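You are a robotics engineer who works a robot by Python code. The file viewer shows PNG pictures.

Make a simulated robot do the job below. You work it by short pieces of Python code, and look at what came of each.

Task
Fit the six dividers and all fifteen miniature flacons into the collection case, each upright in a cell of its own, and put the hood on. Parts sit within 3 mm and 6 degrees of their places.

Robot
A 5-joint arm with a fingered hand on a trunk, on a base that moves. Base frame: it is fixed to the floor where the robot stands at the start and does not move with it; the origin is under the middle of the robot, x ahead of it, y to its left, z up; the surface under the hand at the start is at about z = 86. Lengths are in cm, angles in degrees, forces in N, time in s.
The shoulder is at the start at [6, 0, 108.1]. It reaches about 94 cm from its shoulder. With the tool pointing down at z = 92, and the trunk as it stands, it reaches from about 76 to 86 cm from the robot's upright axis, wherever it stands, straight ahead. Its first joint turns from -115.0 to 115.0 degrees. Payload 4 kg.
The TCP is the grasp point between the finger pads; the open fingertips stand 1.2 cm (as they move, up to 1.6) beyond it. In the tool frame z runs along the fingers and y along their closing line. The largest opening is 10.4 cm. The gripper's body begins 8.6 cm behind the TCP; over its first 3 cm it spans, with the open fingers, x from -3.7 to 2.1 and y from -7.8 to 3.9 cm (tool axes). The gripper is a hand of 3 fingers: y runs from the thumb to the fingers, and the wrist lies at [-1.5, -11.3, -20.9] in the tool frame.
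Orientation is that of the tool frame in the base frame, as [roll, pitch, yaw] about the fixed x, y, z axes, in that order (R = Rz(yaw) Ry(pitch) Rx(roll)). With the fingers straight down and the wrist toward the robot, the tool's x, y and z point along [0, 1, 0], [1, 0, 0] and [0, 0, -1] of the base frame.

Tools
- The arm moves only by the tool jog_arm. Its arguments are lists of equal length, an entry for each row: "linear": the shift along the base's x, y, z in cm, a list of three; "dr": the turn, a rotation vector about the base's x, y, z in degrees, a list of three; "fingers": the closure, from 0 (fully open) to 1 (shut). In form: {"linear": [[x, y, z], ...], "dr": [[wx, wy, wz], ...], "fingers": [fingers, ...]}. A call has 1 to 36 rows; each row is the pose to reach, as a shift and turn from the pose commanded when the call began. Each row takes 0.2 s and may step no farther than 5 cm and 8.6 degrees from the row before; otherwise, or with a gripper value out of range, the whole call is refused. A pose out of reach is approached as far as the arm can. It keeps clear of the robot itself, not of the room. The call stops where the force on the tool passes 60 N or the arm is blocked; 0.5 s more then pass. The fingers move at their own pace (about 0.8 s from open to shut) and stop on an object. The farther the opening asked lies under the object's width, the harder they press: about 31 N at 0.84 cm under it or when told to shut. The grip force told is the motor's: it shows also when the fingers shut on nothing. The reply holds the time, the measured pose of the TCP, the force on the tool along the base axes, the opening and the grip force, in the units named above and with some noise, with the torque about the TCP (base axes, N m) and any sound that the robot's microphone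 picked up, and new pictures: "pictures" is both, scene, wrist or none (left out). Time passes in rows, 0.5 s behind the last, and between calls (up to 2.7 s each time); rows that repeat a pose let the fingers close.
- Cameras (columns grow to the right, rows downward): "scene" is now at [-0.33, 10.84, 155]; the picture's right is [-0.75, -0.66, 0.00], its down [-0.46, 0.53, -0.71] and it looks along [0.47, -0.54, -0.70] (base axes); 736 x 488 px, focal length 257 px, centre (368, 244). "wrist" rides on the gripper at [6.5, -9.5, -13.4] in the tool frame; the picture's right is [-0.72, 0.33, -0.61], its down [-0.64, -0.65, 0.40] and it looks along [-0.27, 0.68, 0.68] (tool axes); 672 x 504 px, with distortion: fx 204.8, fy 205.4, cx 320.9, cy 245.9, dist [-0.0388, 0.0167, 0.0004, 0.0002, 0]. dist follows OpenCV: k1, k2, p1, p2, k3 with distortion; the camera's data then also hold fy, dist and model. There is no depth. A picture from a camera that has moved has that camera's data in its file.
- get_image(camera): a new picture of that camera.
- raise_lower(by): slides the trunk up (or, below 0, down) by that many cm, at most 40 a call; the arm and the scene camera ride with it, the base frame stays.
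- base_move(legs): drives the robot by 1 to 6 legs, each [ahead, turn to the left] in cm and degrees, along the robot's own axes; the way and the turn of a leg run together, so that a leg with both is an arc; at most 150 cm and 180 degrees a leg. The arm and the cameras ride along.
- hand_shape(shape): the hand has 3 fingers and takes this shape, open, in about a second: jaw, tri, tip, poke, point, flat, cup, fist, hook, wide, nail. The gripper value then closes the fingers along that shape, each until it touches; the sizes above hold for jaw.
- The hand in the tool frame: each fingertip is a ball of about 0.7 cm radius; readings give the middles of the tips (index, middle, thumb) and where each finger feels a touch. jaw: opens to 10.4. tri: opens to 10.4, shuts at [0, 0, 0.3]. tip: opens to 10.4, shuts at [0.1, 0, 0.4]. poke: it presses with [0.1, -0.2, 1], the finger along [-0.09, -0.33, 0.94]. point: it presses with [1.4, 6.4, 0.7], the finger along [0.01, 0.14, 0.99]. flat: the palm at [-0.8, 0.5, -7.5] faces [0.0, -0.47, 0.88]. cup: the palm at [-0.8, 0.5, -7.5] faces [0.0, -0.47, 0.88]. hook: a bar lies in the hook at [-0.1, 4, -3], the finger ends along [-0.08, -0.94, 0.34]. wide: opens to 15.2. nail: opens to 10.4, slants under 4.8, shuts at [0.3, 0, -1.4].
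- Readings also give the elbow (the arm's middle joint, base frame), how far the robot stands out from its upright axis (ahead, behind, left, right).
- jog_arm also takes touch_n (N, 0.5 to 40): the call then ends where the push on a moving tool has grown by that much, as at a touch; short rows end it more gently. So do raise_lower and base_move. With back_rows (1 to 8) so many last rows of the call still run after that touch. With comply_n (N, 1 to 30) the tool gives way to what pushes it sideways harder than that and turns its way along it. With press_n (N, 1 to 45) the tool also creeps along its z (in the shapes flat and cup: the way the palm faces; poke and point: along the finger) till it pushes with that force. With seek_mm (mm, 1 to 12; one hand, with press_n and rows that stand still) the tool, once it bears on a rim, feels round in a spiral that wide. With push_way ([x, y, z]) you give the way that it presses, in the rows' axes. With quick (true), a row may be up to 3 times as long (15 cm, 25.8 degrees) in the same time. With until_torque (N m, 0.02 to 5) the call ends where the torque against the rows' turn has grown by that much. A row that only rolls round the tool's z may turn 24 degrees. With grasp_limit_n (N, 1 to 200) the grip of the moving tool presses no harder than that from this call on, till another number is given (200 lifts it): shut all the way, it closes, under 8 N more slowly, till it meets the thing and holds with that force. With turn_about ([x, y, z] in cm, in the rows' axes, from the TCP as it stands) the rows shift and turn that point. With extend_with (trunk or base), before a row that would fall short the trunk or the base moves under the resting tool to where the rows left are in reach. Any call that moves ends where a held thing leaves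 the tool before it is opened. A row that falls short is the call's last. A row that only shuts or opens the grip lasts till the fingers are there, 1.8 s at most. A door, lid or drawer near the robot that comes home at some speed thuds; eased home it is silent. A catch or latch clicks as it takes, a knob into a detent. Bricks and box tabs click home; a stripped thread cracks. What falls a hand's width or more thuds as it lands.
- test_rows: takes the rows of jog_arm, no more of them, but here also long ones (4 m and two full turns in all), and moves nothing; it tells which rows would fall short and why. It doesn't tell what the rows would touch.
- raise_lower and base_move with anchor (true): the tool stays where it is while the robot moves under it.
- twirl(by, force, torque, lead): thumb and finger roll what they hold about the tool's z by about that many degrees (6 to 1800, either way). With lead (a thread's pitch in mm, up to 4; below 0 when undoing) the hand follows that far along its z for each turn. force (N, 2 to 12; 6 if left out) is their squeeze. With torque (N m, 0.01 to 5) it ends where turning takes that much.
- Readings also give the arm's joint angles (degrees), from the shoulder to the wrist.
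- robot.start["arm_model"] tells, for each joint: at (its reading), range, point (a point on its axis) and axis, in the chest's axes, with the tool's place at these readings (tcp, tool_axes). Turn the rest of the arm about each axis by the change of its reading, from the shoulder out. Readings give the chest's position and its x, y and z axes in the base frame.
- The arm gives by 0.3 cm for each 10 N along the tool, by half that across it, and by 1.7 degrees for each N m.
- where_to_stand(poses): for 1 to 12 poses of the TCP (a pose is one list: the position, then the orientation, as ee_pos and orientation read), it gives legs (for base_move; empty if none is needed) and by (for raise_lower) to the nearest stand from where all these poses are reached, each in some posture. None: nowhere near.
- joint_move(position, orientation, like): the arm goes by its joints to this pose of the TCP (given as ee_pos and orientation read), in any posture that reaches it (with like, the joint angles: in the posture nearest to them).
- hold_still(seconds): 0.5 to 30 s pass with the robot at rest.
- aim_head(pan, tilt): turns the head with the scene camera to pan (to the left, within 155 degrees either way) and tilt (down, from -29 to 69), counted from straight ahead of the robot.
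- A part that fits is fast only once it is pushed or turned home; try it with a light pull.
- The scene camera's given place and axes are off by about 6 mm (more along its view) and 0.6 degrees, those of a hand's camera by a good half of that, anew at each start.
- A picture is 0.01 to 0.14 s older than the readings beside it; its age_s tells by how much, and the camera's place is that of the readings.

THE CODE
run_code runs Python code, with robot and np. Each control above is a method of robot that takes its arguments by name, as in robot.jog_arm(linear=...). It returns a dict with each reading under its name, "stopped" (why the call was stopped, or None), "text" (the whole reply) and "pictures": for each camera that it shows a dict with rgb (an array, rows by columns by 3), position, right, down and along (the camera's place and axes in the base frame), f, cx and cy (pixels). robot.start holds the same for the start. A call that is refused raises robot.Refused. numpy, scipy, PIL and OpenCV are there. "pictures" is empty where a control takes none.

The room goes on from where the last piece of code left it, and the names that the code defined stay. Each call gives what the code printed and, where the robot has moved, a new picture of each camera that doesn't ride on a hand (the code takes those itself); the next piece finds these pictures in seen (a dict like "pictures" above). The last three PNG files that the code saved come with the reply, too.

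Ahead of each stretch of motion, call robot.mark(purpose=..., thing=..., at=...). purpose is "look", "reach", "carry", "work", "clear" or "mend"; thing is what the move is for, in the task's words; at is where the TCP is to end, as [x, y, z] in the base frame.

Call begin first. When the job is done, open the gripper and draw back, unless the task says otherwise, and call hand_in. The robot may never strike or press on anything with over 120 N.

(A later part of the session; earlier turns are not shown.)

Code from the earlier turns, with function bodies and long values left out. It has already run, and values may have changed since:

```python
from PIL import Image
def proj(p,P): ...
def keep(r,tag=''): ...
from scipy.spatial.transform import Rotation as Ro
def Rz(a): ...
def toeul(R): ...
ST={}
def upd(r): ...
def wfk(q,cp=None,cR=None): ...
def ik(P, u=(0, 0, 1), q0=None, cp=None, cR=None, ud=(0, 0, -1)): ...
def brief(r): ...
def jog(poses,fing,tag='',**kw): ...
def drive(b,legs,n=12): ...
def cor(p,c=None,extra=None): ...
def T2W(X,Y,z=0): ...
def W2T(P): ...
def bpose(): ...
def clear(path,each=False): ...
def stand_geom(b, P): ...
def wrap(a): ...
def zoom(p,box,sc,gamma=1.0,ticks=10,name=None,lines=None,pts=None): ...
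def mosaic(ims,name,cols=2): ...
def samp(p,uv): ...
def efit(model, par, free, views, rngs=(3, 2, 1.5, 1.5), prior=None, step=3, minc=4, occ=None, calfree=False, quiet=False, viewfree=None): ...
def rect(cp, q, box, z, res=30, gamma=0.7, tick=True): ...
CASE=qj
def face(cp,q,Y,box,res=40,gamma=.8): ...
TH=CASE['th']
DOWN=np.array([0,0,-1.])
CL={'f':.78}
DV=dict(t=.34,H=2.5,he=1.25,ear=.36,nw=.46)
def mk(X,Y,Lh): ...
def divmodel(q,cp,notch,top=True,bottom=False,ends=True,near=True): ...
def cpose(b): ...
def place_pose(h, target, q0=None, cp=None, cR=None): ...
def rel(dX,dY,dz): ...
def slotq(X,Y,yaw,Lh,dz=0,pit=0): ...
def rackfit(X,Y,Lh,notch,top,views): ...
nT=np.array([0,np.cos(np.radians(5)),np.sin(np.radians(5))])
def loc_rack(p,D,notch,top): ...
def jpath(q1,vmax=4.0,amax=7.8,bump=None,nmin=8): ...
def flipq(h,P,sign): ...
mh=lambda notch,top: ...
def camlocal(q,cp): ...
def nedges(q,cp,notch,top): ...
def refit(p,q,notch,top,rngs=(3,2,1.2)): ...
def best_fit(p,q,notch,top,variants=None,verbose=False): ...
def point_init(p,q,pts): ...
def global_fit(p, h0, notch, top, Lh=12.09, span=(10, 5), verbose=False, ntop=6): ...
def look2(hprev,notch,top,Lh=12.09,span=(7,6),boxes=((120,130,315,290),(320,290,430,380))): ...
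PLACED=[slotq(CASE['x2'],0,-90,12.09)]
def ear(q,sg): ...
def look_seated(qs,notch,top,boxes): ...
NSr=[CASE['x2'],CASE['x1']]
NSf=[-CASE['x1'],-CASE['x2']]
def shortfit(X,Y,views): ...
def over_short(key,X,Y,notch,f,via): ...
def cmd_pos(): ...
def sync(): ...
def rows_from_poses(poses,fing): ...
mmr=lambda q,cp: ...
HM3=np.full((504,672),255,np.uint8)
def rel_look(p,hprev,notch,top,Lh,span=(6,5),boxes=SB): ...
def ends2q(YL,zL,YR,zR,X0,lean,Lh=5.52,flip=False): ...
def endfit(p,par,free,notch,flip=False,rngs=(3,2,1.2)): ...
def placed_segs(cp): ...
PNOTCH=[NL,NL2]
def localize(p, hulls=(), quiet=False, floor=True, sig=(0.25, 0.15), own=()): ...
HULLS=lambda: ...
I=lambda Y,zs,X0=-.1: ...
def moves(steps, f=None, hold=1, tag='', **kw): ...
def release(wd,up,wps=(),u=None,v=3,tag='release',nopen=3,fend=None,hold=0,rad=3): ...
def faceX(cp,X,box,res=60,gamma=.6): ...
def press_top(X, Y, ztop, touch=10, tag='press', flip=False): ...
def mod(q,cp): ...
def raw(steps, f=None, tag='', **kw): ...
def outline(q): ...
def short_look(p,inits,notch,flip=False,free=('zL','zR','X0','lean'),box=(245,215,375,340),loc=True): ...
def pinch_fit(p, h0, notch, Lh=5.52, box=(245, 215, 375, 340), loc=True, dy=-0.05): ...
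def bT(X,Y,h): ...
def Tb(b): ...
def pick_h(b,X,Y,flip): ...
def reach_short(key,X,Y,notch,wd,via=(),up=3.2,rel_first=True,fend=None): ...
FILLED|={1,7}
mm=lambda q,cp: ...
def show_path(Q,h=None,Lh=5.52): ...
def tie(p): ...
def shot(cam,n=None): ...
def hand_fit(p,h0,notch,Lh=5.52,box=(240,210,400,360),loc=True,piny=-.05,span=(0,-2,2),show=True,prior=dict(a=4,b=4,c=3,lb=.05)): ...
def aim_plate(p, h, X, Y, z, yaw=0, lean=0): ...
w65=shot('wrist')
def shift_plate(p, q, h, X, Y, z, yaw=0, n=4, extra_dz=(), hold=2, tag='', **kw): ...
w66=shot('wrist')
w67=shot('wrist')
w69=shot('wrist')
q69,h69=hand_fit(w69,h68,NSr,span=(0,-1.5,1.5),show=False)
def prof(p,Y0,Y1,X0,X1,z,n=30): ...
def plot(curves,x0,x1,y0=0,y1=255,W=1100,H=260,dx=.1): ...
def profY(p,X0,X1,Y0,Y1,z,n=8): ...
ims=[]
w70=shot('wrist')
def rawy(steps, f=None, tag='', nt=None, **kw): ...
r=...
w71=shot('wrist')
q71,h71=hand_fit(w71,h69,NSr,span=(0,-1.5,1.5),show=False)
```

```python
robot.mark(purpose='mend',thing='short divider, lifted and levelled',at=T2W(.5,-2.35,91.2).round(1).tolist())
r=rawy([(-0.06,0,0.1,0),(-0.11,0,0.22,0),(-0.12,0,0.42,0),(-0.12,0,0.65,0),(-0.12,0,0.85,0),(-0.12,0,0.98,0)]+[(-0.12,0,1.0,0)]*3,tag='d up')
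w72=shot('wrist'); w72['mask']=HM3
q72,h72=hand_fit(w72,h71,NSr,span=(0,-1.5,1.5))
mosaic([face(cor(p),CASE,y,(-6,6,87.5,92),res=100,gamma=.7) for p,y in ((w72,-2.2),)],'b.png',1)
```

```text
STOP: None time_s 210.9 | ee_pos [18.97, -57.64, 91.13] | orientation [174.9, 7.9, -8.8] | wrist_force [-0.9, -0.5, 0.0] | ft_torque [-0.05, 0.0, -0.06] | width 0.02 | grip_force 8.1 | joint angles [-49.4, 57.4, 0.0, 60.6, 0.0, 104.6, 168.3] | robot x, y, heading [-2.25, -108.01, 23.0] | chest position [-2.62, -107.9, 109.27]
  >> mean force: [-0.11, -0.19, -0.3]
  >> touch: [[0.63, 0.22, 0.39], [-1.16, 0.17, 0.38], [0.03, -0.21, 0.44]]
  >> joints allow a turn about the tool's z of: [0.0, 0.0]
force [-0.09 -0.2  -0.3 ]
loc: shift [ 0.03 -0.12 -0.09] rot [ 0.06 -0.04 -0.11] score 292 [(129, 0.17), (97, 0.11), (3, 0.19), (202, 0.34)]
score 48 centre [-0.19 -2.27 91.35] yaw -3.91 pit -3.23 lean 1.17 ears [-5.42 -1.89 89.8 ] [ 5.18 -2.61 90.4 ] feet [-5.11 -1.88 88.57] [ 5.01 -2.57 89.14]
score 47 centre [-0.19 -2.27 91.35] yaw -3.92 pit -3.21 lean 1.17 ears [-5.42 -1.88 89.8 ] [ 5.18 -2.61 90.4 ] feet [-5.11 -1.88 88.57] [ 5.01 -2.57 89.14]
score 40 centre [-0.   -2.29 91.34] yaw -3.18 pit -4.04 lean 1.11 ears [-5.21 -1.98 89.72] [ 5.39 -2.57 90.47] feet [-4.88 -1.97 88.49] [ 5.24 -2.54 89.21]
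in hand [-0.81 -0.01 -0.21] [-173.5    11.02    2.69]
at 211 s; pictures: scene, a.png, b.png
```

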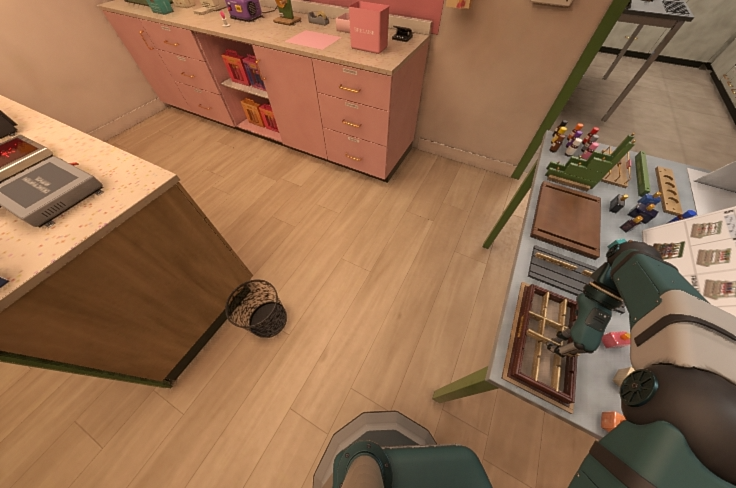

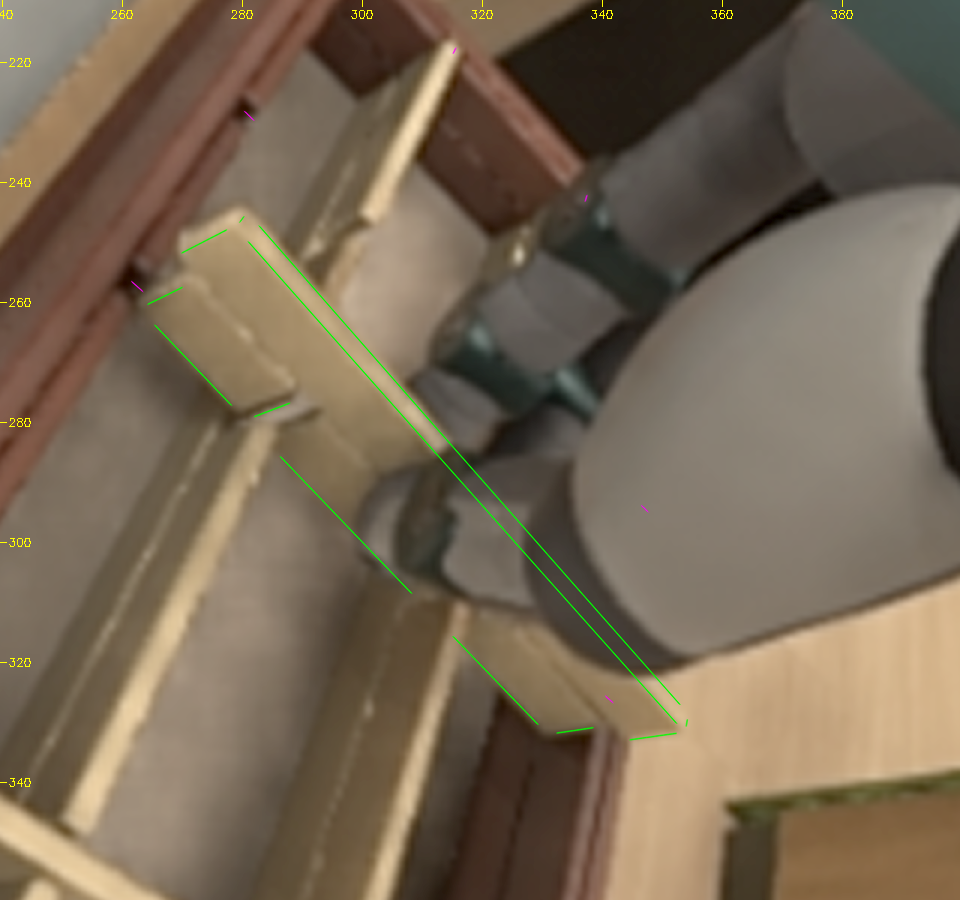

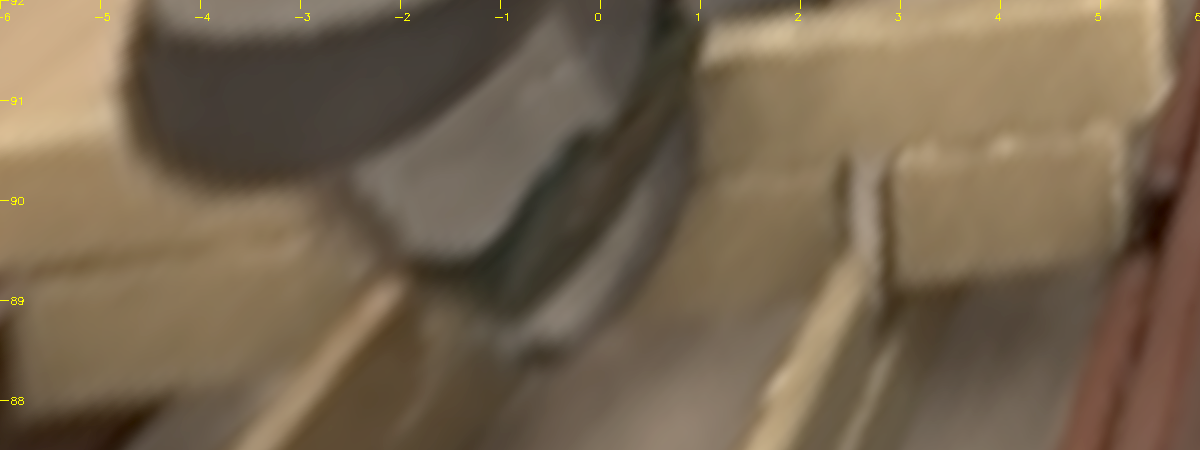

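```python
r=shift_plate(w72,q72,h72,0.02,-2.35,91.1,yaw=0.0,n=5,tag='d square2')
w73=shot('wrist'); w73['mask']=HM3
q73,h73=hand_fit(w73,h72,NSr,span=(0,-1.5,1.5))
mosaic([face(cor(p),CASE,y,(-6,6,87.5,92),res=100,gamma=.7) for p,y in ((w73,-2.18),)],'b.png',1)
```

```text
aim [ 0.75 -2.28 90.83] [-48.7   59.22  58.38 106.88 161.96] pit 1.27 e 0.001
shift [ 0.19 -0.04 -0.31] turn [-0.97  4.5   3.88]
STOP: None time_s 212.3 | ee_pos [19.11, -57.84, 90.86] | orientation [173.9, 12.1, -5.5] | wrist_force [0.8, 0.3, -0.8] | ft_torque [0.01, 0.01, 0.0] | width 0.02 | grip_force 7.3 | joint angles [-48.7, 59.0, 0.0, 58.6, 0.0, 106.8, 162.5] | robot x, y, heading [-2.25, -108.01, 23.0] | chest position [-2.62, -107.9, 109.27]
  >> mean force: [0.16, 0.0, 0.17]
  >> touch: [[0.64, 0.29, 0.43], [-1.03, 0.11, 0.3], [0.05, -0.24, 0.42]]
  >> joints allow a turn about the tool's z of: [0.0, 0.0]
force [0.16 0.02 0.17]
loc: shift [-0.02 -0.28 -0.01] rot [ 0.08  0.   -0.11] score 280 [(126, 0.27), (93, 0.13), (3, 0.17), (216, 0.31)]
score 56 centre [ 0.18 -2.45 91.12] yaw -1.48 pit 2.96 lean -0.05 ears [-5.2  -2.31 90.14] [ 5.42 -2.59 89.59] feet [-5.02 -2.32 88.88] [ 5.12 -2.58 88.36]
score 56 centre [ 0.18 -2.45 91.12] yaw -1.49 pit 2.97 lean -0.06 ears [-5.2  -2.31 90.14] [ 5.42 -2.59 89.59] feet [-5.02 -2.32 88.88] [ 5.12 -2.59 88.36]
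score 55 centre [ 0.18 -2.45 91.12] yaw -1.50 pit 2.99 lean -0.04 ears [-5.2  -2.31 90.14] [ 5.42 -2.59 89.59] feet [-5.02 -2.32 88.88] [ 5.12 -2.58 88.35]
in hand [-0.65 -0.02 -0.24] [-173.36    8.88    3.64]
at 212 s; pictures: scene, a.png, b.png
```

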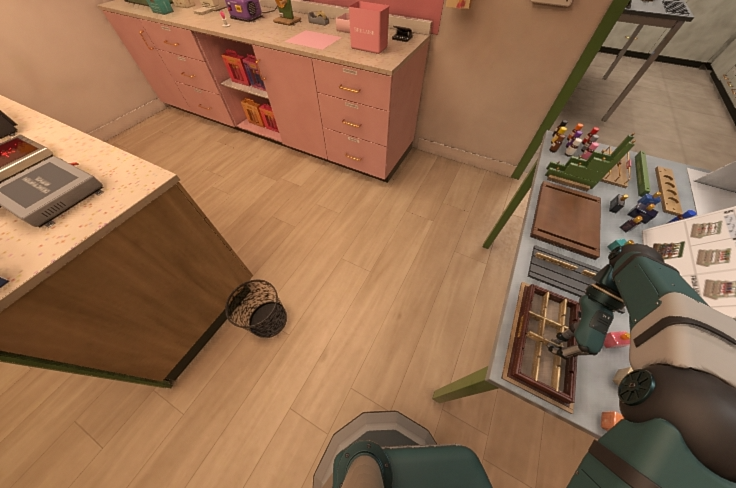

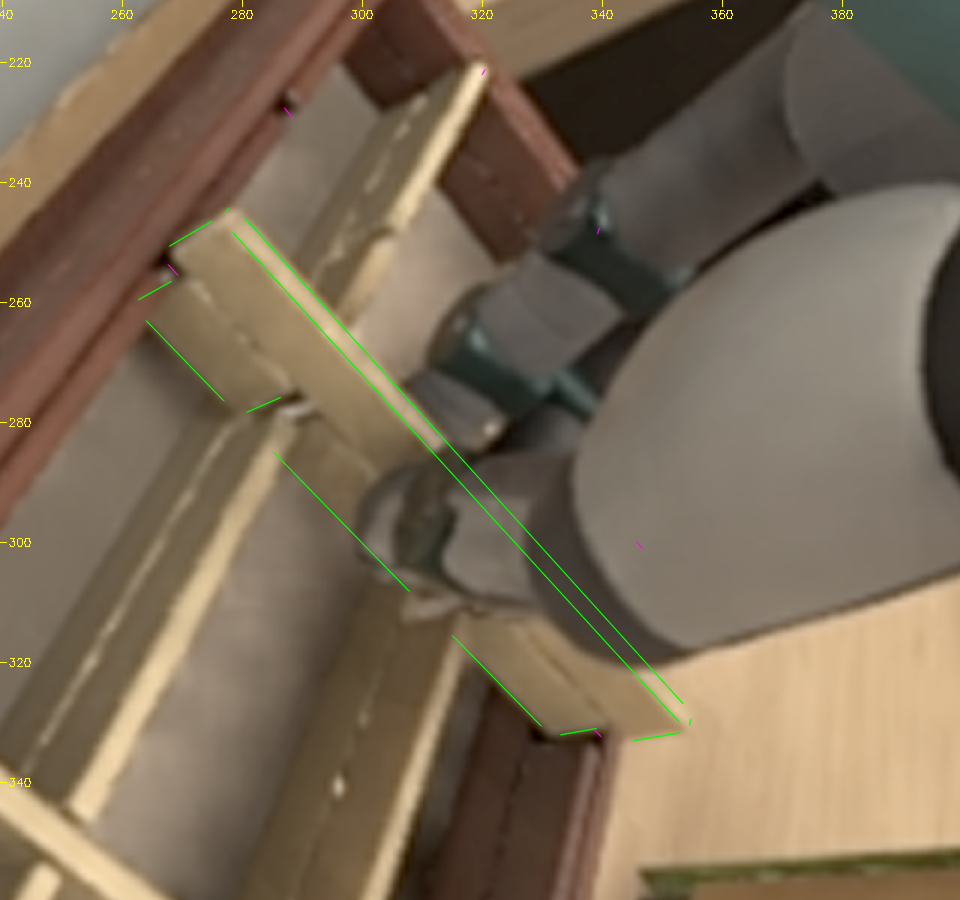

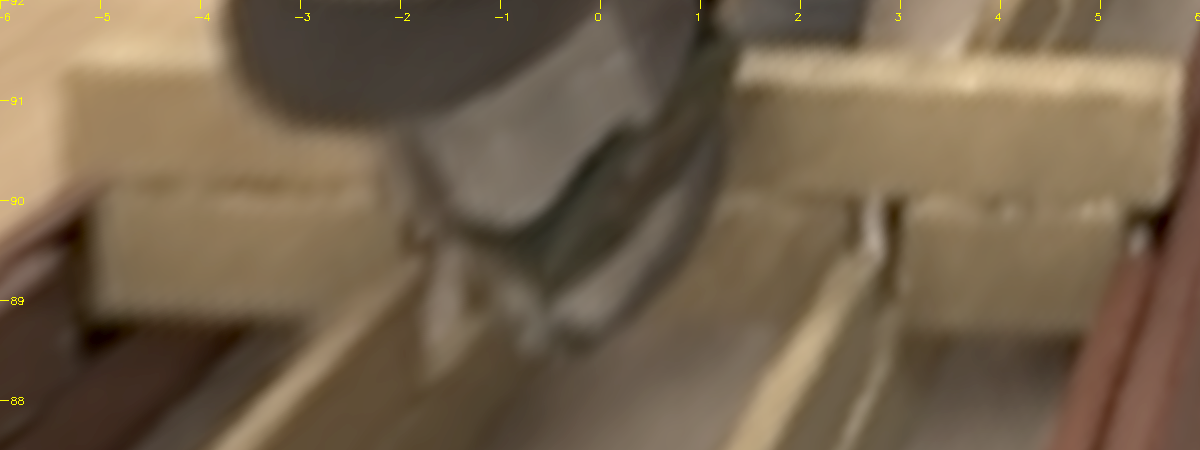

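```python
robot.mark(purpose='work',thing='short divider, into its slots',at=T2W(.6,-2.3,89.4).round(1).tolist())
r=rawy([(-0.04,0,-0.12,0),(-0.08,0,-0.24,0.1),(-0.085,0.03,-0.28,0.6),(-0.085,0.07,-0.29,1.2),(-0.085,0.10,-0.30,1.6)]+[(-0.085,0.10,-0.30,1.6)]*3,tag='d level2')
w74=shot('wrist'); w74['mask']=HM3
q74,h74=hand_fit(w74,h73,NSr,span=(0,-1.5,1.5,3))
mosaic([face(cor(p),CASE,y,(-6,6,87.5,92),res=100,gamma=.7) for p,y in ((w74,-2.18),)],'b.png',1)
```

```text
STOP: None time_s 214.0 | ee_pos [19.0, -57.61, 90.49] | orientation [174.2, 13.6, -3.9] | wrist_force [-0.2, 0.1, 0.8] | ft_torque [0.0, -0.06, 0.01] | width 0.02 | grip_force 7.8 | joint angles [-48.7, 59.7, 0.0, 58.1, 0.0, 106.8, 160.3] | robot x, y, heading [-2.26, -108.01, 23.0] | chest position [-2.62, -107.91, 109.27]
  >> mean force: [-0.02, -0.79, 0.33]
  >> touch: [[0.52, 0.18, 0.41], [-1.05, 0.08, 0.29], [0.13, -0.23, 0.44]]
  >> joints allow a turn about the tool's z of: [0.0, 0.0]
force [ 0.07 -0.79  0.33]
loc: shift [-0.11 -0.28 -0.08] rot [ 0.   -0.08 -0.1 ] score 274 [(120, 0.28), (90, 0.12), (3, 0.57), (217, 0.3)]
score 49 centre [ 0.12 -2.35 90.75] yaw -0.38 pit 0.30 lean 1.20 ears [-5.2  -2.28 89.53] [ 5.44 -2.35 89.48] feet [-4.97 -2.26 88.28] [ 5.19 -2.33 88.23]
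score 49 centre [ 0.12 -2.35 90.75] yaw -0.40 pit 0.32 lean 1.20 ears [-5.2  -2.28 89.53] [ 5.44 -2.36 89.47] feet [-4.97 -2.26 88.28] [ 5.19 -2.33 88.22]
score 38 centre [ 0.15 -2.35 90.88] yaw -0.18 pit 2.00 lean 1.00 ears [-5.21 -2.31 89.82] [ 5.42 -2.34 89.45] feet [-5.02 -2.29 88.56] [ 5.14 -2.32 88.21]
in hand [-0.62 -0.   -0.24] [-172.06   12.93    4.55]
at 214 s; pictures: scene, a.png, b.png
```

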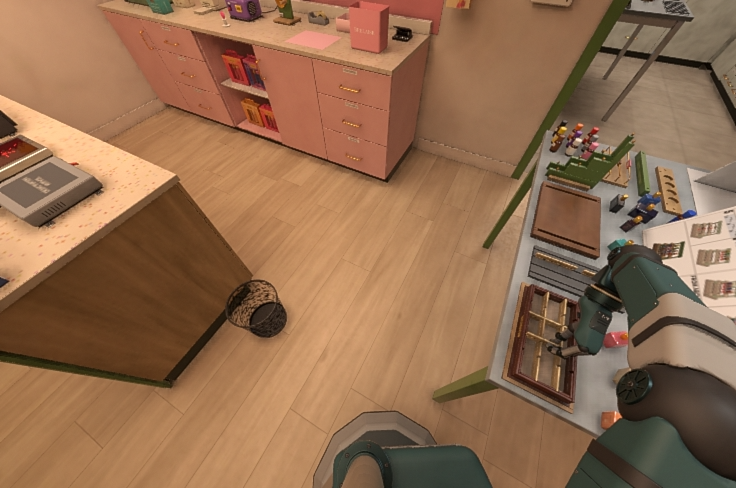

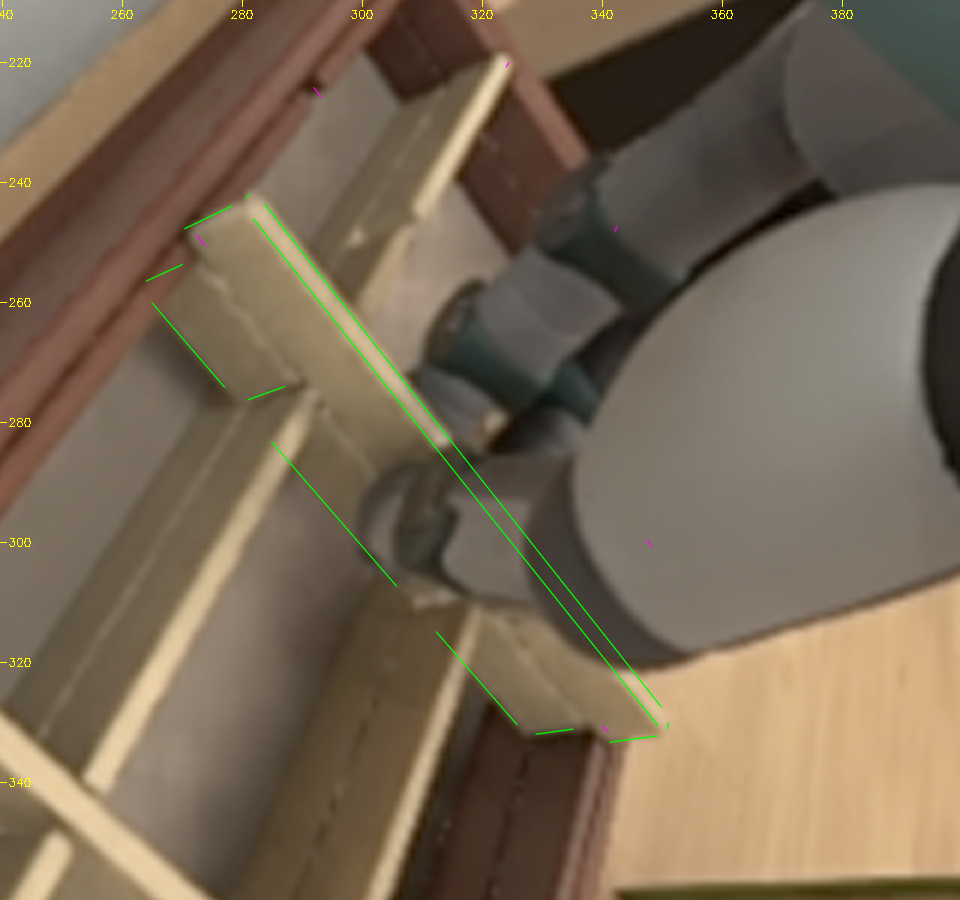

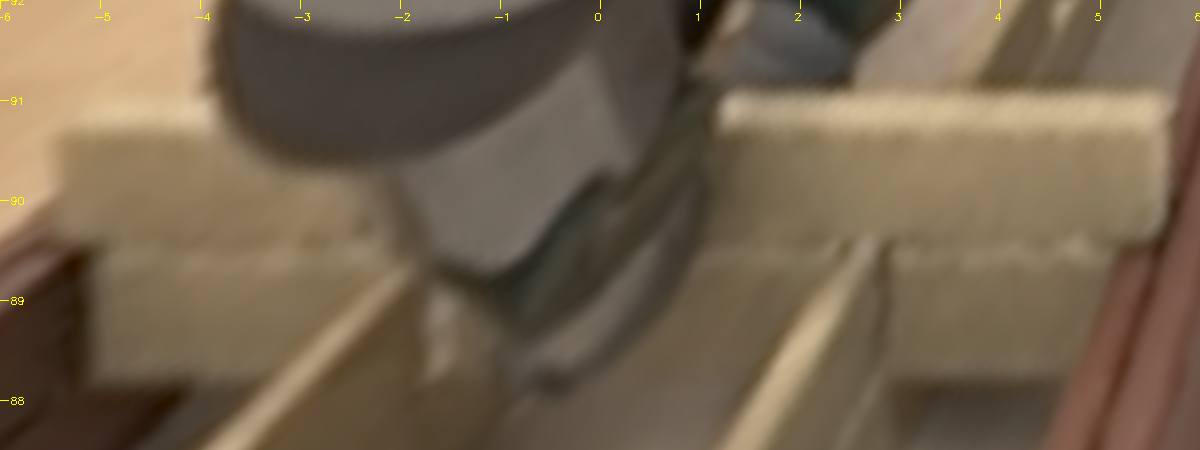

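```python
r=rawy([(-0.05,-0.02,0.04,0),(-0.07,-0.035,0.03,0),(-0.07,-0.035,-0.06,0),(-0.07,-0.035,-0.15,0),(-0.07,-0.035,-0.22,0)]+[(-0.07,-0.035,-0.22,0)]*3,tag='d in3')
w75=shot('wrist'); w75['mask']=HM3
q75,h75=hand_fit(w75,h74,NSr,span=(0,-1.5,1.5),show=False)
mosaic([face(cor(p),CASE,y,(-6,6,87.5,92),res=100,gamma=.7) for p,y in ((w74,-2.18),(w75,-2.18),)],'b.png',1)
```

```text
STOP: None time_s 215.7 | ee_pos [19.03, -57.78, 90.28] | orientation [174.2, 13.6, -3.9] | wrist_force [0.1, -0.1, 0.7] | ft_torque [0.01, -0.05, -0.05] | width 0.02 | grip_force 8.2 | joint angles [-48.8, 59.7, 0.0, 58.3, 0.0, 106.5, 160.4] | robot x, y, heading [-2.25, -108.01, 23.0] | chest position [-2.62, -107.91, 109.27]
  >> mean force: [-0.09, -0.88, 1.1]
  >> touch: [[0.58, 0.15, 0.4], [-1.11, 0.08, 0.31], [0.15, -0.18, 0.4]]
  >> joints allow a turn about the tool's z of: [0.0, 0.0]
force [ 0.01 -0.88  1.1 ]
loc: shift [-0.12 -0.12 -0.11] rot [ 0.04 -0.03 -0.05] score 293 [(118, 0.35), (90, 0.1), (3, 0.68), (217, 0.29)]
score 38 centre [-0.02 -2.36 90.51] yaw -0.47 pit -2.07 lean 1.04 ears [-5.3  -2.29 89.07] [ 5.34 -2.38 89.46] feet [-5.01 -2.27 87.83] [ 5.14 -2.36 88.2 ]
score 38 centre [-0.03 -2.36 90.52] yaw -0.43 pit -2.10 lean 1.04 ears [-5.3  -2.3  89.07] [ 5.34 -2.38 89.46] feet [-5.01 -2.28 87.83] [ 5.14 -2.35 88.2 ]
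score 38 centre [ 0.12 -2.35 90.53] yaw -1.27 pit -1.30 lean 0.90 ears [-5.17 -2.21 89.16] [ 5.46 -2.45 89.4 ] feet [-4.9  -2.2  87.92] [ 5.25 -2.42 88.15]
in hand [-0.66 -0.02 -0.19] [-172.06   15.2     4.98]
at 216 s; pictures: scene, b.png
```

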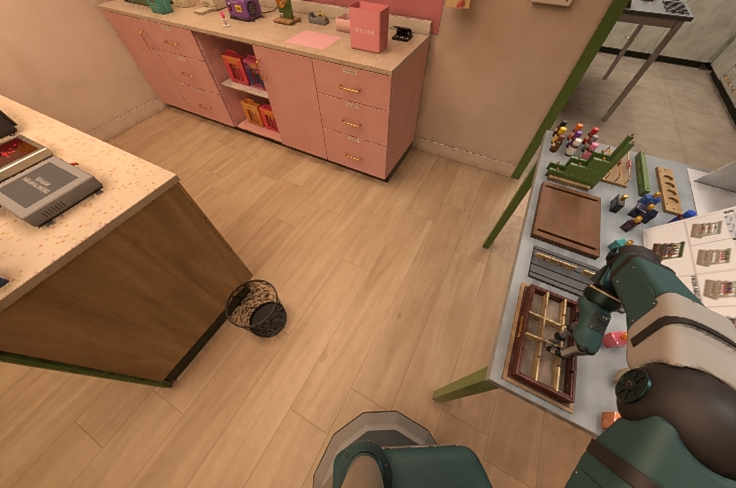

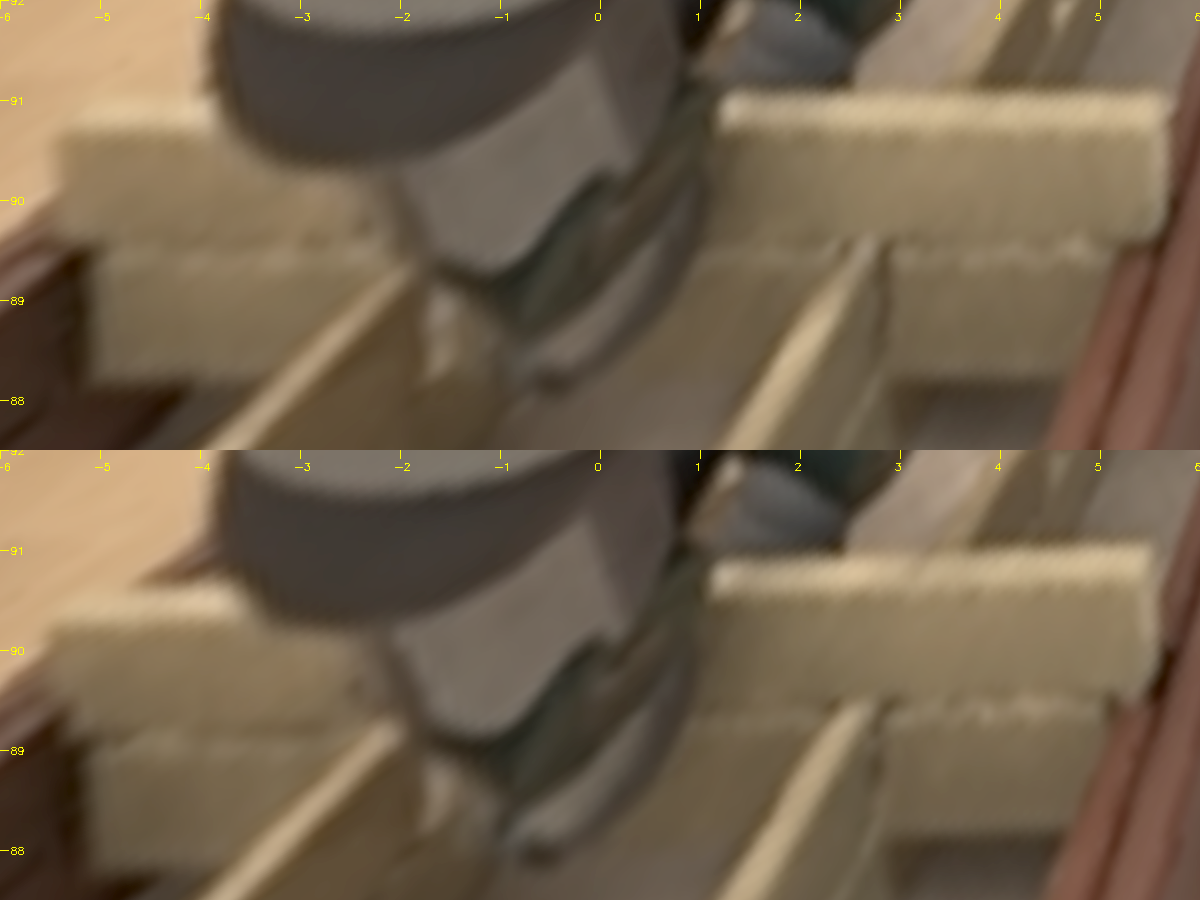

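```python
r=rawy([(-0.03,-0.01,0.05,0),(-0.08,-0.02,0.07,0),(-0.11,-0.02,0.06,0),(-0.11,-0.02,0.0,0),(-0.11,-0.02,-0.08,0),(-0.11,-0.02,-0.14,0)]+[(-0.11,-0.02,-0.14,0)]*3,tag='d in4')
w76=shot('wrist'); w76['mask']=HM3
q76,h76=hand_fit(w76,h75,NSr,span=(0,-1.5,1.5),show=False)
mosaic([face(cor(p),CASE,y,(-6,6,87.5,92),res=100,gamma=.7) for p,y in ((w75,-2.18),(w76,-2.18),)],'b.png',1)
```

```text
STOP: None time_s 217.6 | ee_pos [18.79, -57.61, 90.4] | orientation [174.2, 13.6, -3.9] | wrist_force [0.1, -0.6, 0.2] | ft_torque [0.01, -0.05, -0.05] | width 0.02 | grip_force 8.1 | joint angles [-48.8, 59.5, 0.0, 58.7, 0.0, 106.3, 160.4] | robot x, y, heading [-2.26, -108.01, 23.0] | chest position [-2.62, -107.9, 109.27]
  >> mean force: [0.38, -0.21, -0.22]
  >> touch: [[0.59, 0.18, 0.46], [-1.03, 0.09, 0.34], [0.03, -0.18, 0.44]]
  >> joints allow a turn about the tool's z of: [0.0, 0.0]
force [ 0.4  -0.16 -0.22]
loc: shift [ 0.11 -0.11  0.02] rot [ 0.05  0.02 -0.03] score 318 [(124, 0.35), (91, 0.1), (3, 0.28), (218, 0.23)]
score 46 centre [-0.01 -2.45 90.47] yaw -0.24 pit -0.41 lean 1.10 ears [-5.32 -2.41 89.18] [ 5.32 -2.45 89.26] feet [-5.07 -2.38 87.94] [ 5.09 -2.43 88.01]
score 46 centre [-0.01 -2.45 90.47] yaw -0.26 pit -0.40 lean 1.02 ears [-5.32 -2.4  89.19] [ 5.32 -2.45 89.26] feet [-5.07 -2.38 87.94] [ 5.09 -2.43 88.01]
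score 46 centre [-0.01 -2.45 90.47] yaw -0.29 pit -0.36 lean 0.99 ears [-5.32 -2.4  89.19] [ 5.31 -2.46 89.26] feet [-5.08 -2.38 87.94] [ 5.08 -2.43 88.  ]
in hand [-0.65 -0.02 -0.19] [-172.12   13.65    4.59]
at 218 s; pictures: scene, b.png
```

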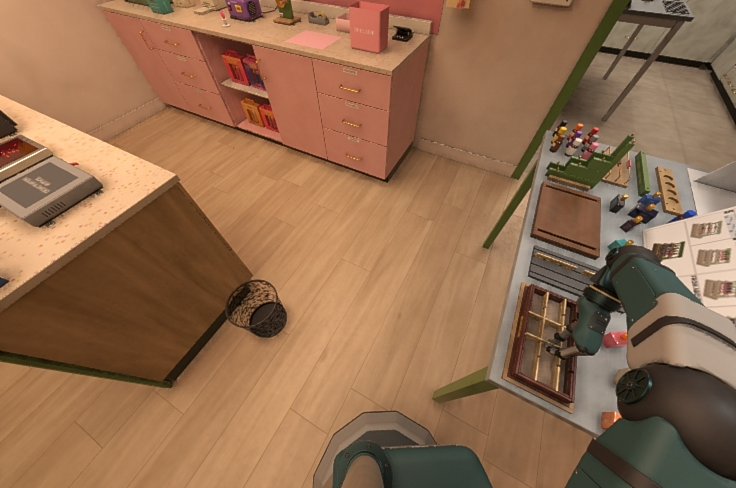

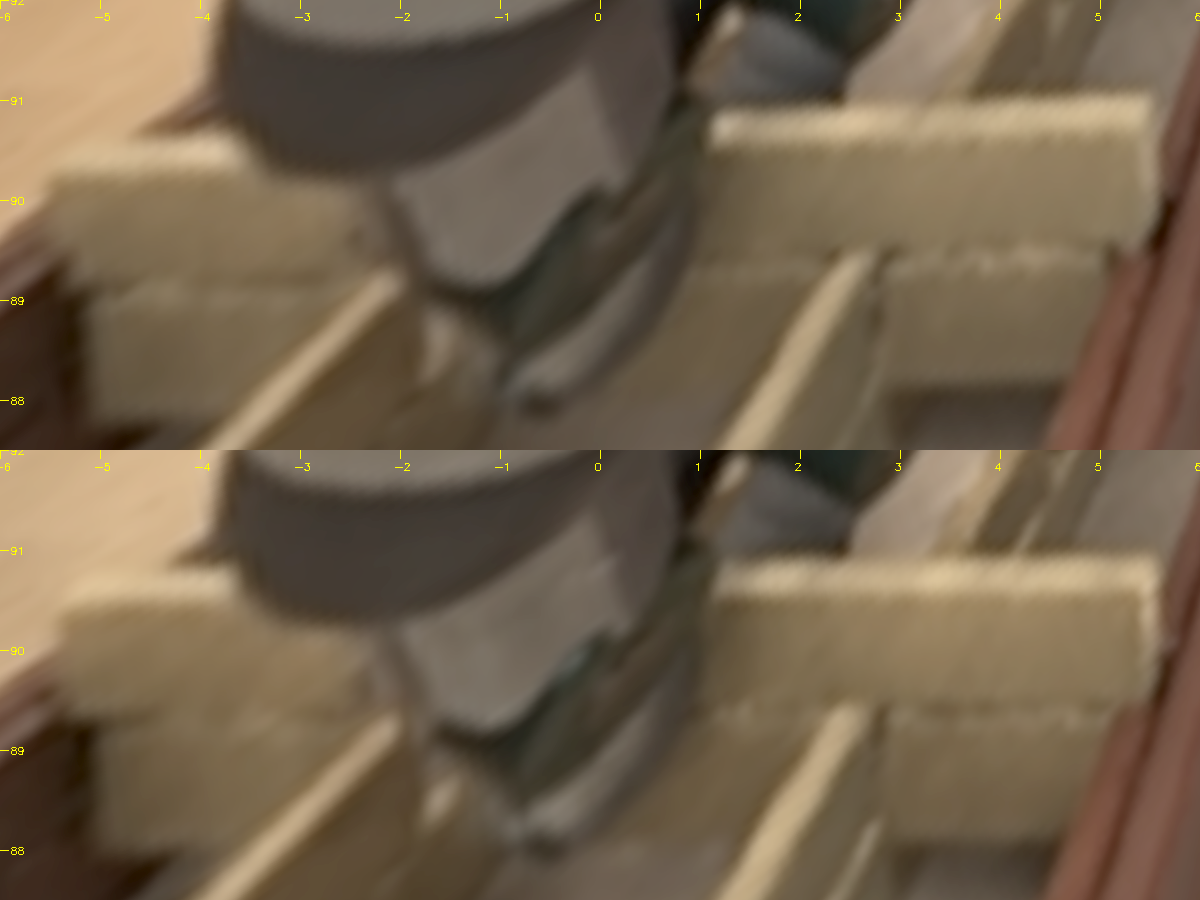

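```python
r=rawy([(0.01,0.0,-z,0) for z in (0.1,0.24,0.4,0.56,0.7,0.82,0.92,1.0,1.06)],tag='d home',touch_n=4)
w77=shot('wrist'); w77['mask']=HM3
q77,h77=hand_fit(w77,h76,NSr,span=(0,-1.5,1.5),show=False)
Image.fromarray(rect(cor(w77),CASE,(-7,7,-8,6),89.56,res=60,gamma=.6)).save('b.png')
```

```text
STOP: None time_s 219.7 | ee_pos [18.79, -57.77, 89.19] | orientation [174.2, 13.5, -3.9] | wrist_force [0.2, 0.0, 2.6] | ft_torque [-0.05, 0.02, -0.06] | width 0.02 | grip_force 8.7 | joint angles [-48.8, 60.6, 0.0, 58.5, 0.0, 105.5, 160.4] | robot x, y, heading [-2.25, -108.01, 23.0] | chest position [-2.63, -107.92, 109.28]
  >> touch: [[0.55, 0.14, 0.38], [-1.11, 0.1, 0.32], [0.09, -0.13, 0.41]]
  >> joints allow a turn about the tool's z of: [0.0, 0.0]
force [0.2  0.02 2.6 ]
loc: shift [ 0.01 -0.19 -0.05] rot [ 0.06 -0.05 -0.01] score 292 [(126, 0.36), (88, 0.11), (3, 0.18), (212, 0.2)]
score 38 centre [-0.02 -2.41 89.51] yaw -0.35 pit 0.37 lean 1.15 ears [-5.35 -2.35 88.3 ] [ 5.29 -2.42 88.23] feet [-5.12 -2.33 87.05] [ 5.04 -2.39 86.98]
score 38 centre [-0.02 -2.42 89.51] yaw -0.20 pit 0.23 lean 1.27 ears [-5.34 -2.37 88.28] [ 5.3  -2.41 88.24] feet [-5.11 -2.34 87.03] [ 5.05 -2.38 86.99]
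score 36 centre [-0.01 -2.42 89.51] yaw -0.08 pit 0.13 lean 1.39 ears [-5.34 -2.38 88.27] [ 5.3  -2.4  88.25] feet [-5.1  -2.35 87.02] [ 5.06 -2.37 87.  ]
in hand [-0.71 -0.01 -0.27] [-172.1    12.81    4.59]
at 220 s; pictures: scene, b.png
```

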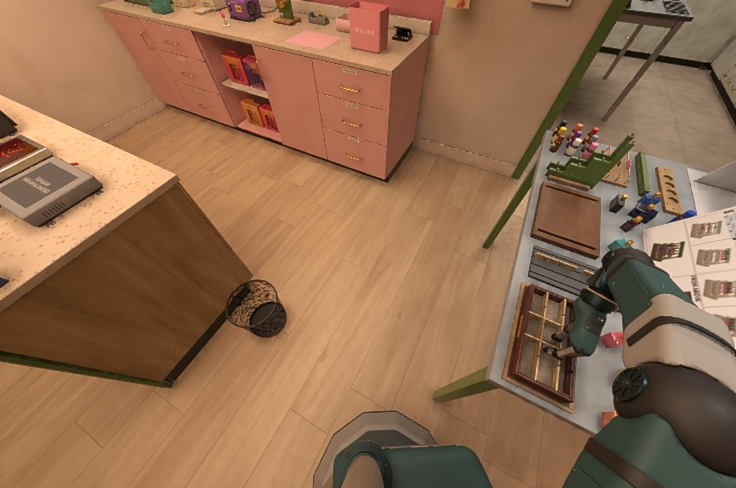

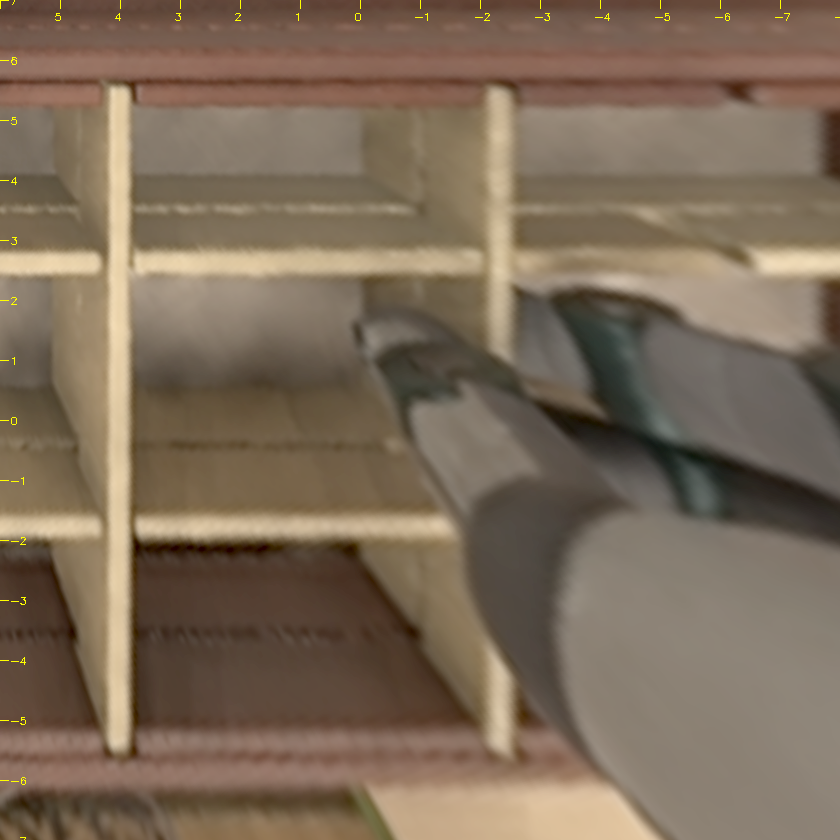

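```python
PLACED.append(slotq(0.0,CASE['y3'],0,5.52)); PNOTCH.append(NSr); FILLED|={2,8}
for legs in ([[0,0]],[[-3,0]],[[-5,0]],[[-7,0]],[[-4,20]],[[-5,-20]],[[0,30]],[[0,50]]):
    b=drive(bpose(),legs,6)[-1]; q,e,h=pick_h(b,-0.4-.7,24.53,True); 
    h=(h[0]+np.array([-.7,0,0]),h[1])
    def f(d,full=False):
        bb=drive(b,[[d,0]],1)[-1]; cp,cR=cpose(bb); a=stand_geom(bb,T2W(0,-6.32))[2]
        r_=place_pose(h,T2W(0,-6.32,89.58),[-a,45,80,95,165],cp,cR)
        return (r_,bb) if full else wrap(r_[3]-TH)
    x=0
    for i in range(4): e0=f(x); x-=e0/((f(x+.5)-e0)/.5)
    r_,bb=f(x,True)
    print(legs,Tb(b).round(1),'q',q.round(0),'e %.2f'%e,'pitch %.1f'%toeul(h[1])[1],'nudge %.1f'%x,r_[2].round(0),'e %.2f'%r_[4],clear(np.array([b,bb]),True)['legR'])
```

```text
[[0, 0]] [-14.8 -54.7  29.8] q [-53.  59.  61.  17. -10.] e 0.00 pitch 6.5 nudge 4.4 [-53.  47.  84.  91. 170.] e 0.00 7.0
[[-3, 0]] [-17.4 -56.2  29.8] q [-51.  63.  53.  21. -12.] e 0.00 pitch 8.0 nudge 6.0 [-51.  49.  81.  93. 168.] e 0.00 8.0
[[-5, 0]] [-19.2 -57.1  29.8] q [-50.  66.  47.  24. -13.] e 0.00 pitch 9.0 nudge 7.1 [-50.  50.  79.  94. 167.] e 0.00 8.7
[[-7, 0]] [-20.9 -58.1  29.8] q [-49.  70.  40.  27. -15.] e 0.00 pitch 9.9 nudge 8.1 [-49.  51.  77.  95. 165.] e 0.00 9.3
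[[-4, 20]] [-17.9 -57.2  49.8] q [-30.  63.  55.  20. -14.] e 0.00 pitch 9.2 nudge 11.2 [-30.  41.  97.  85. 166.] e 0.00 5.2
[[-5, -20]] [-19.5 -56.3   9.8] q [-71.  70.  41.  27. -13.] e 0.00 pitch 8.6 nudge 5.5 [-71.  56.  67. 100. 167.] e 0.00 10.2
[[0, 30]] [-14.8 -54.7  59.8] q [-21.  56.  68.  13. -12.] e 0.00 pitch 8.1 nudge 13.2 [-21.  33. 111.  78. 168.] e 0.00 0.2
[[0, 50]] [-14.8 -54.7  79.8] q [  0.  55.  70.  12. -14.] e 0.00 pitch 9.5 nudge -50.5 [  4.  81.  12.  91. 160.] e 30.74 14.0
at 220 s; pictures: none, as the robot has not moved
```

```python
G=T2W(-0.95,24.53,88.77)
robot.mark(purpose='clear',thing='short divider',at=(ST['p']+[0,0,5]).round(1).tolist())
r=release(1.7,5.0,v=2.2,tag='release d')
robot.mark(purpose='reach',thing='short divider',at=(G+[0,0,2.3]).round(1).tolist())
qa,e=ik(G,nT,[-53,59,61,17,-10],ud=Rz(TH-1.2)@[0,1,0]); ua=wfk(qa)[1].T@DOWN; print(qa,e,np.degrees(np.arcsin(ua[0])))
qa2,e=ik(G+[0,0,2.6],ua,qa); print(qa2,e)
po,Q=jpath(qa2,bump=[0,-7.5,0,0,0]); show_path(Q)
```

```text
STOP: None time_s 221.3 | ee_pos [18.7, -57.73, 94.24] | orientation [174.1, 13.4, -3.8] | wrist_force [0.2, 0.5, -1.1] | ft_torque [-0.03, 0.01, 0.01] | width 1.57 | grip_force 0.1 | joint angles [-49.1, 56.2, 0.0, 58.3, 0.0, 110.0, 160.6] | robot x, y, heading [-2.25, -108.01, 23.0] | chest position [-2.63, -107.9, 109.27]
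  >> joints allow a turn about the tool's z of: [0.0, 0.0]
[-52.94  59.3   61.06  17.34  -8.15] 0.0006737709557949975 5.482942473012378
[-52.94  57.02  60.94  19.75  -8.15] 1.258563483934588e-06
rows 34 step 1.44 7.64
[-49.  56.  58. 110. 160.] tcp [ 19. -58.  94.] cam [ 28. -47. 105.] wrist [ 23. -45. 114.]
[-49.  56.  58. 108. 157.] tcp [ 19. -57.  94.] cam [ 28. -47. 105.] wrist [ 22. -45. 114.]
[-49.  55.  58. 104. 150.] tcp [ 18. -55.  94.] cam [ 28. -45. 106.] wrist [ 22. -45. 115.]
[-50.  53.  59.  99. 140.] tcp [ 18. -53.  95.] cam [ 27. -43. 107.] wrist [ 22. -45. 117.]
[-50.  52.  59.  92. 127.] tcp [ 18. -50.  95.] cam [ 25. -41. 108.] wrist [ 22. -45. 118.]
[-50.  51.  59.  85. 114.] tcp [ 18. -47.  96.] cam [ 24. -39. 110.] wrist [ 21. -45. 119.]
[-50.  50.  59.  78. 102.] tcp [ 18. -45.  97.] cam [ 22. -38. 112.] wrist [ 21. -45. 120.]
[-51.  49.  59.  72.  89.] tcp [ 17. -43.  97.] cam [ 20. -37. 114.] wrist [ 21. -45. 121.]
[-51.  49.  60.  65.  76.] tcp [ 17. -41.  97.] cam [ 18. -36. 115.] wrist [ 20. -45. 121.]
[-51.  49.  60.  58.  63.] tcp [ 18. -39.  97.] cam [ 16. -36. 115.] wrist [ 20. -45. 120.]
[-52.  50.  60.  51.  51.] tcp [ 18. -38.  97.] cam [ 14. -37. 114.] wrist [ 20. -45. 119.]
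[-52.  51.  60.  44.  38.] tcp [ 18. -36.  96.] cam [ 13. -37. 113.] wrist [ 19. -45. 118.]
[-52.  52.  60.  38.  25.] tcp [ 19. -35.  95.] cam [ 12. -38. 111.] wrist [ 19. -44. 117.]
[-52.  54.  61.  31.  13.] tcp [ 19. -33.  94.] cam [ 11. -39. 108.] wrist [ 19. -44. 115.]
[-53.  55.  61.  25.   2.] tcp [ 20. -32.  92.] cam [ 11. -40. 106.] wrist [ 19. -44. 113.]
[-53.  56.  61.  22.  -4.] tcp [ 20. -31.  92.] cam [ 11. -40. 104.] wrist [ 18. -44. 112.]
[-53.  57.  61.  20.  -8.] tcp [ 21. -31.  91.] cam [ 11. -40. 103.] wrist [ 18. -44. 111.]
at 221 s; pictures: scene
```

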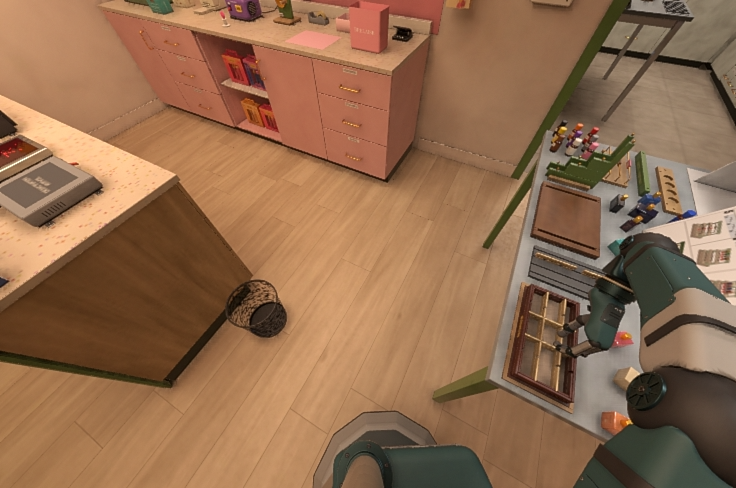

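```python
qa,e=ik(G,nT,[-53,59,61,17,-10],ud=Rz(TH+.8)@[0,1,0]); ua=wfk(qa)[1].T@DOWN; print(qa,e,np.degrees(np.arcsin(ua[0])))
qa2,e=ik(G+[0,0,2.6],ua,qa)
po,Q=jpath(qa2,bump=[0,-7.5,0,0,0]); po+=[po[-1]]*(min(2,36-len(po)))
r=jog(po,CL['f'],'over a'); print(r['fingertips'])
w78=shot('wrist')
D=dict(mk(-.4,24.53,5.52),z=89.1); mm=lambda q,cp:divmodel(q,cp,NSf,False)
qq=efit(mm,D,['x','y'],[w78],rngs=(3,2,1.2),step=2); Ta=W2T([qq['x'],qq['y'],qq['z']]); print('divider',Ta,'tcp',W2T(ST['p']),W2T(w78['tp']))
c=cor(w78); zoom(c,(200,190,400,370),4.5,.8,20,'a.png',lines=mm(qq,c));
```

```text
[-53.07  59.23  61.22  17.03 -10.69] 0.0006737930445688063 7.208514705671726
rows 34 step 1.45 7.73
STOP: None time_s 228.6 | ee_pos [20.7, -30.81, 91.3] | orientation [174.8, 7.3, 174.0] | wrist_force [0.6, 0.4, -0.4] | ft_torque [0.0, 0.01, 0.03] | width 1.57 | grip_force 0.1 | joint angles [-53.1, 57.0, 0.0, 61.1, 0.0, 19.2, -10.8] | robot x, y, heading [-2.25, -108.01, 23.0] | chest position [-2.62, -107.89, 109.27]
  >> mean force: [0.44, 0.07, -0.05]
  >> joints allow a turn about the tool's z of: [0.0, 0.0]
[[0.63, 1.48, 0.41], [-1.11, 1.48, 0.4], [-0.05, -1.57, 0.32]]
x=20.98(0.05) y=-30.96(0.02)
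  n,med [(47, 0.09)]
divider [-0.53 24.56 89.1 ] tcp [-0.82 24.67 91.3 ] [-1.05 24.75 91.18]
at 229 s; pictures: scene, a.png
```

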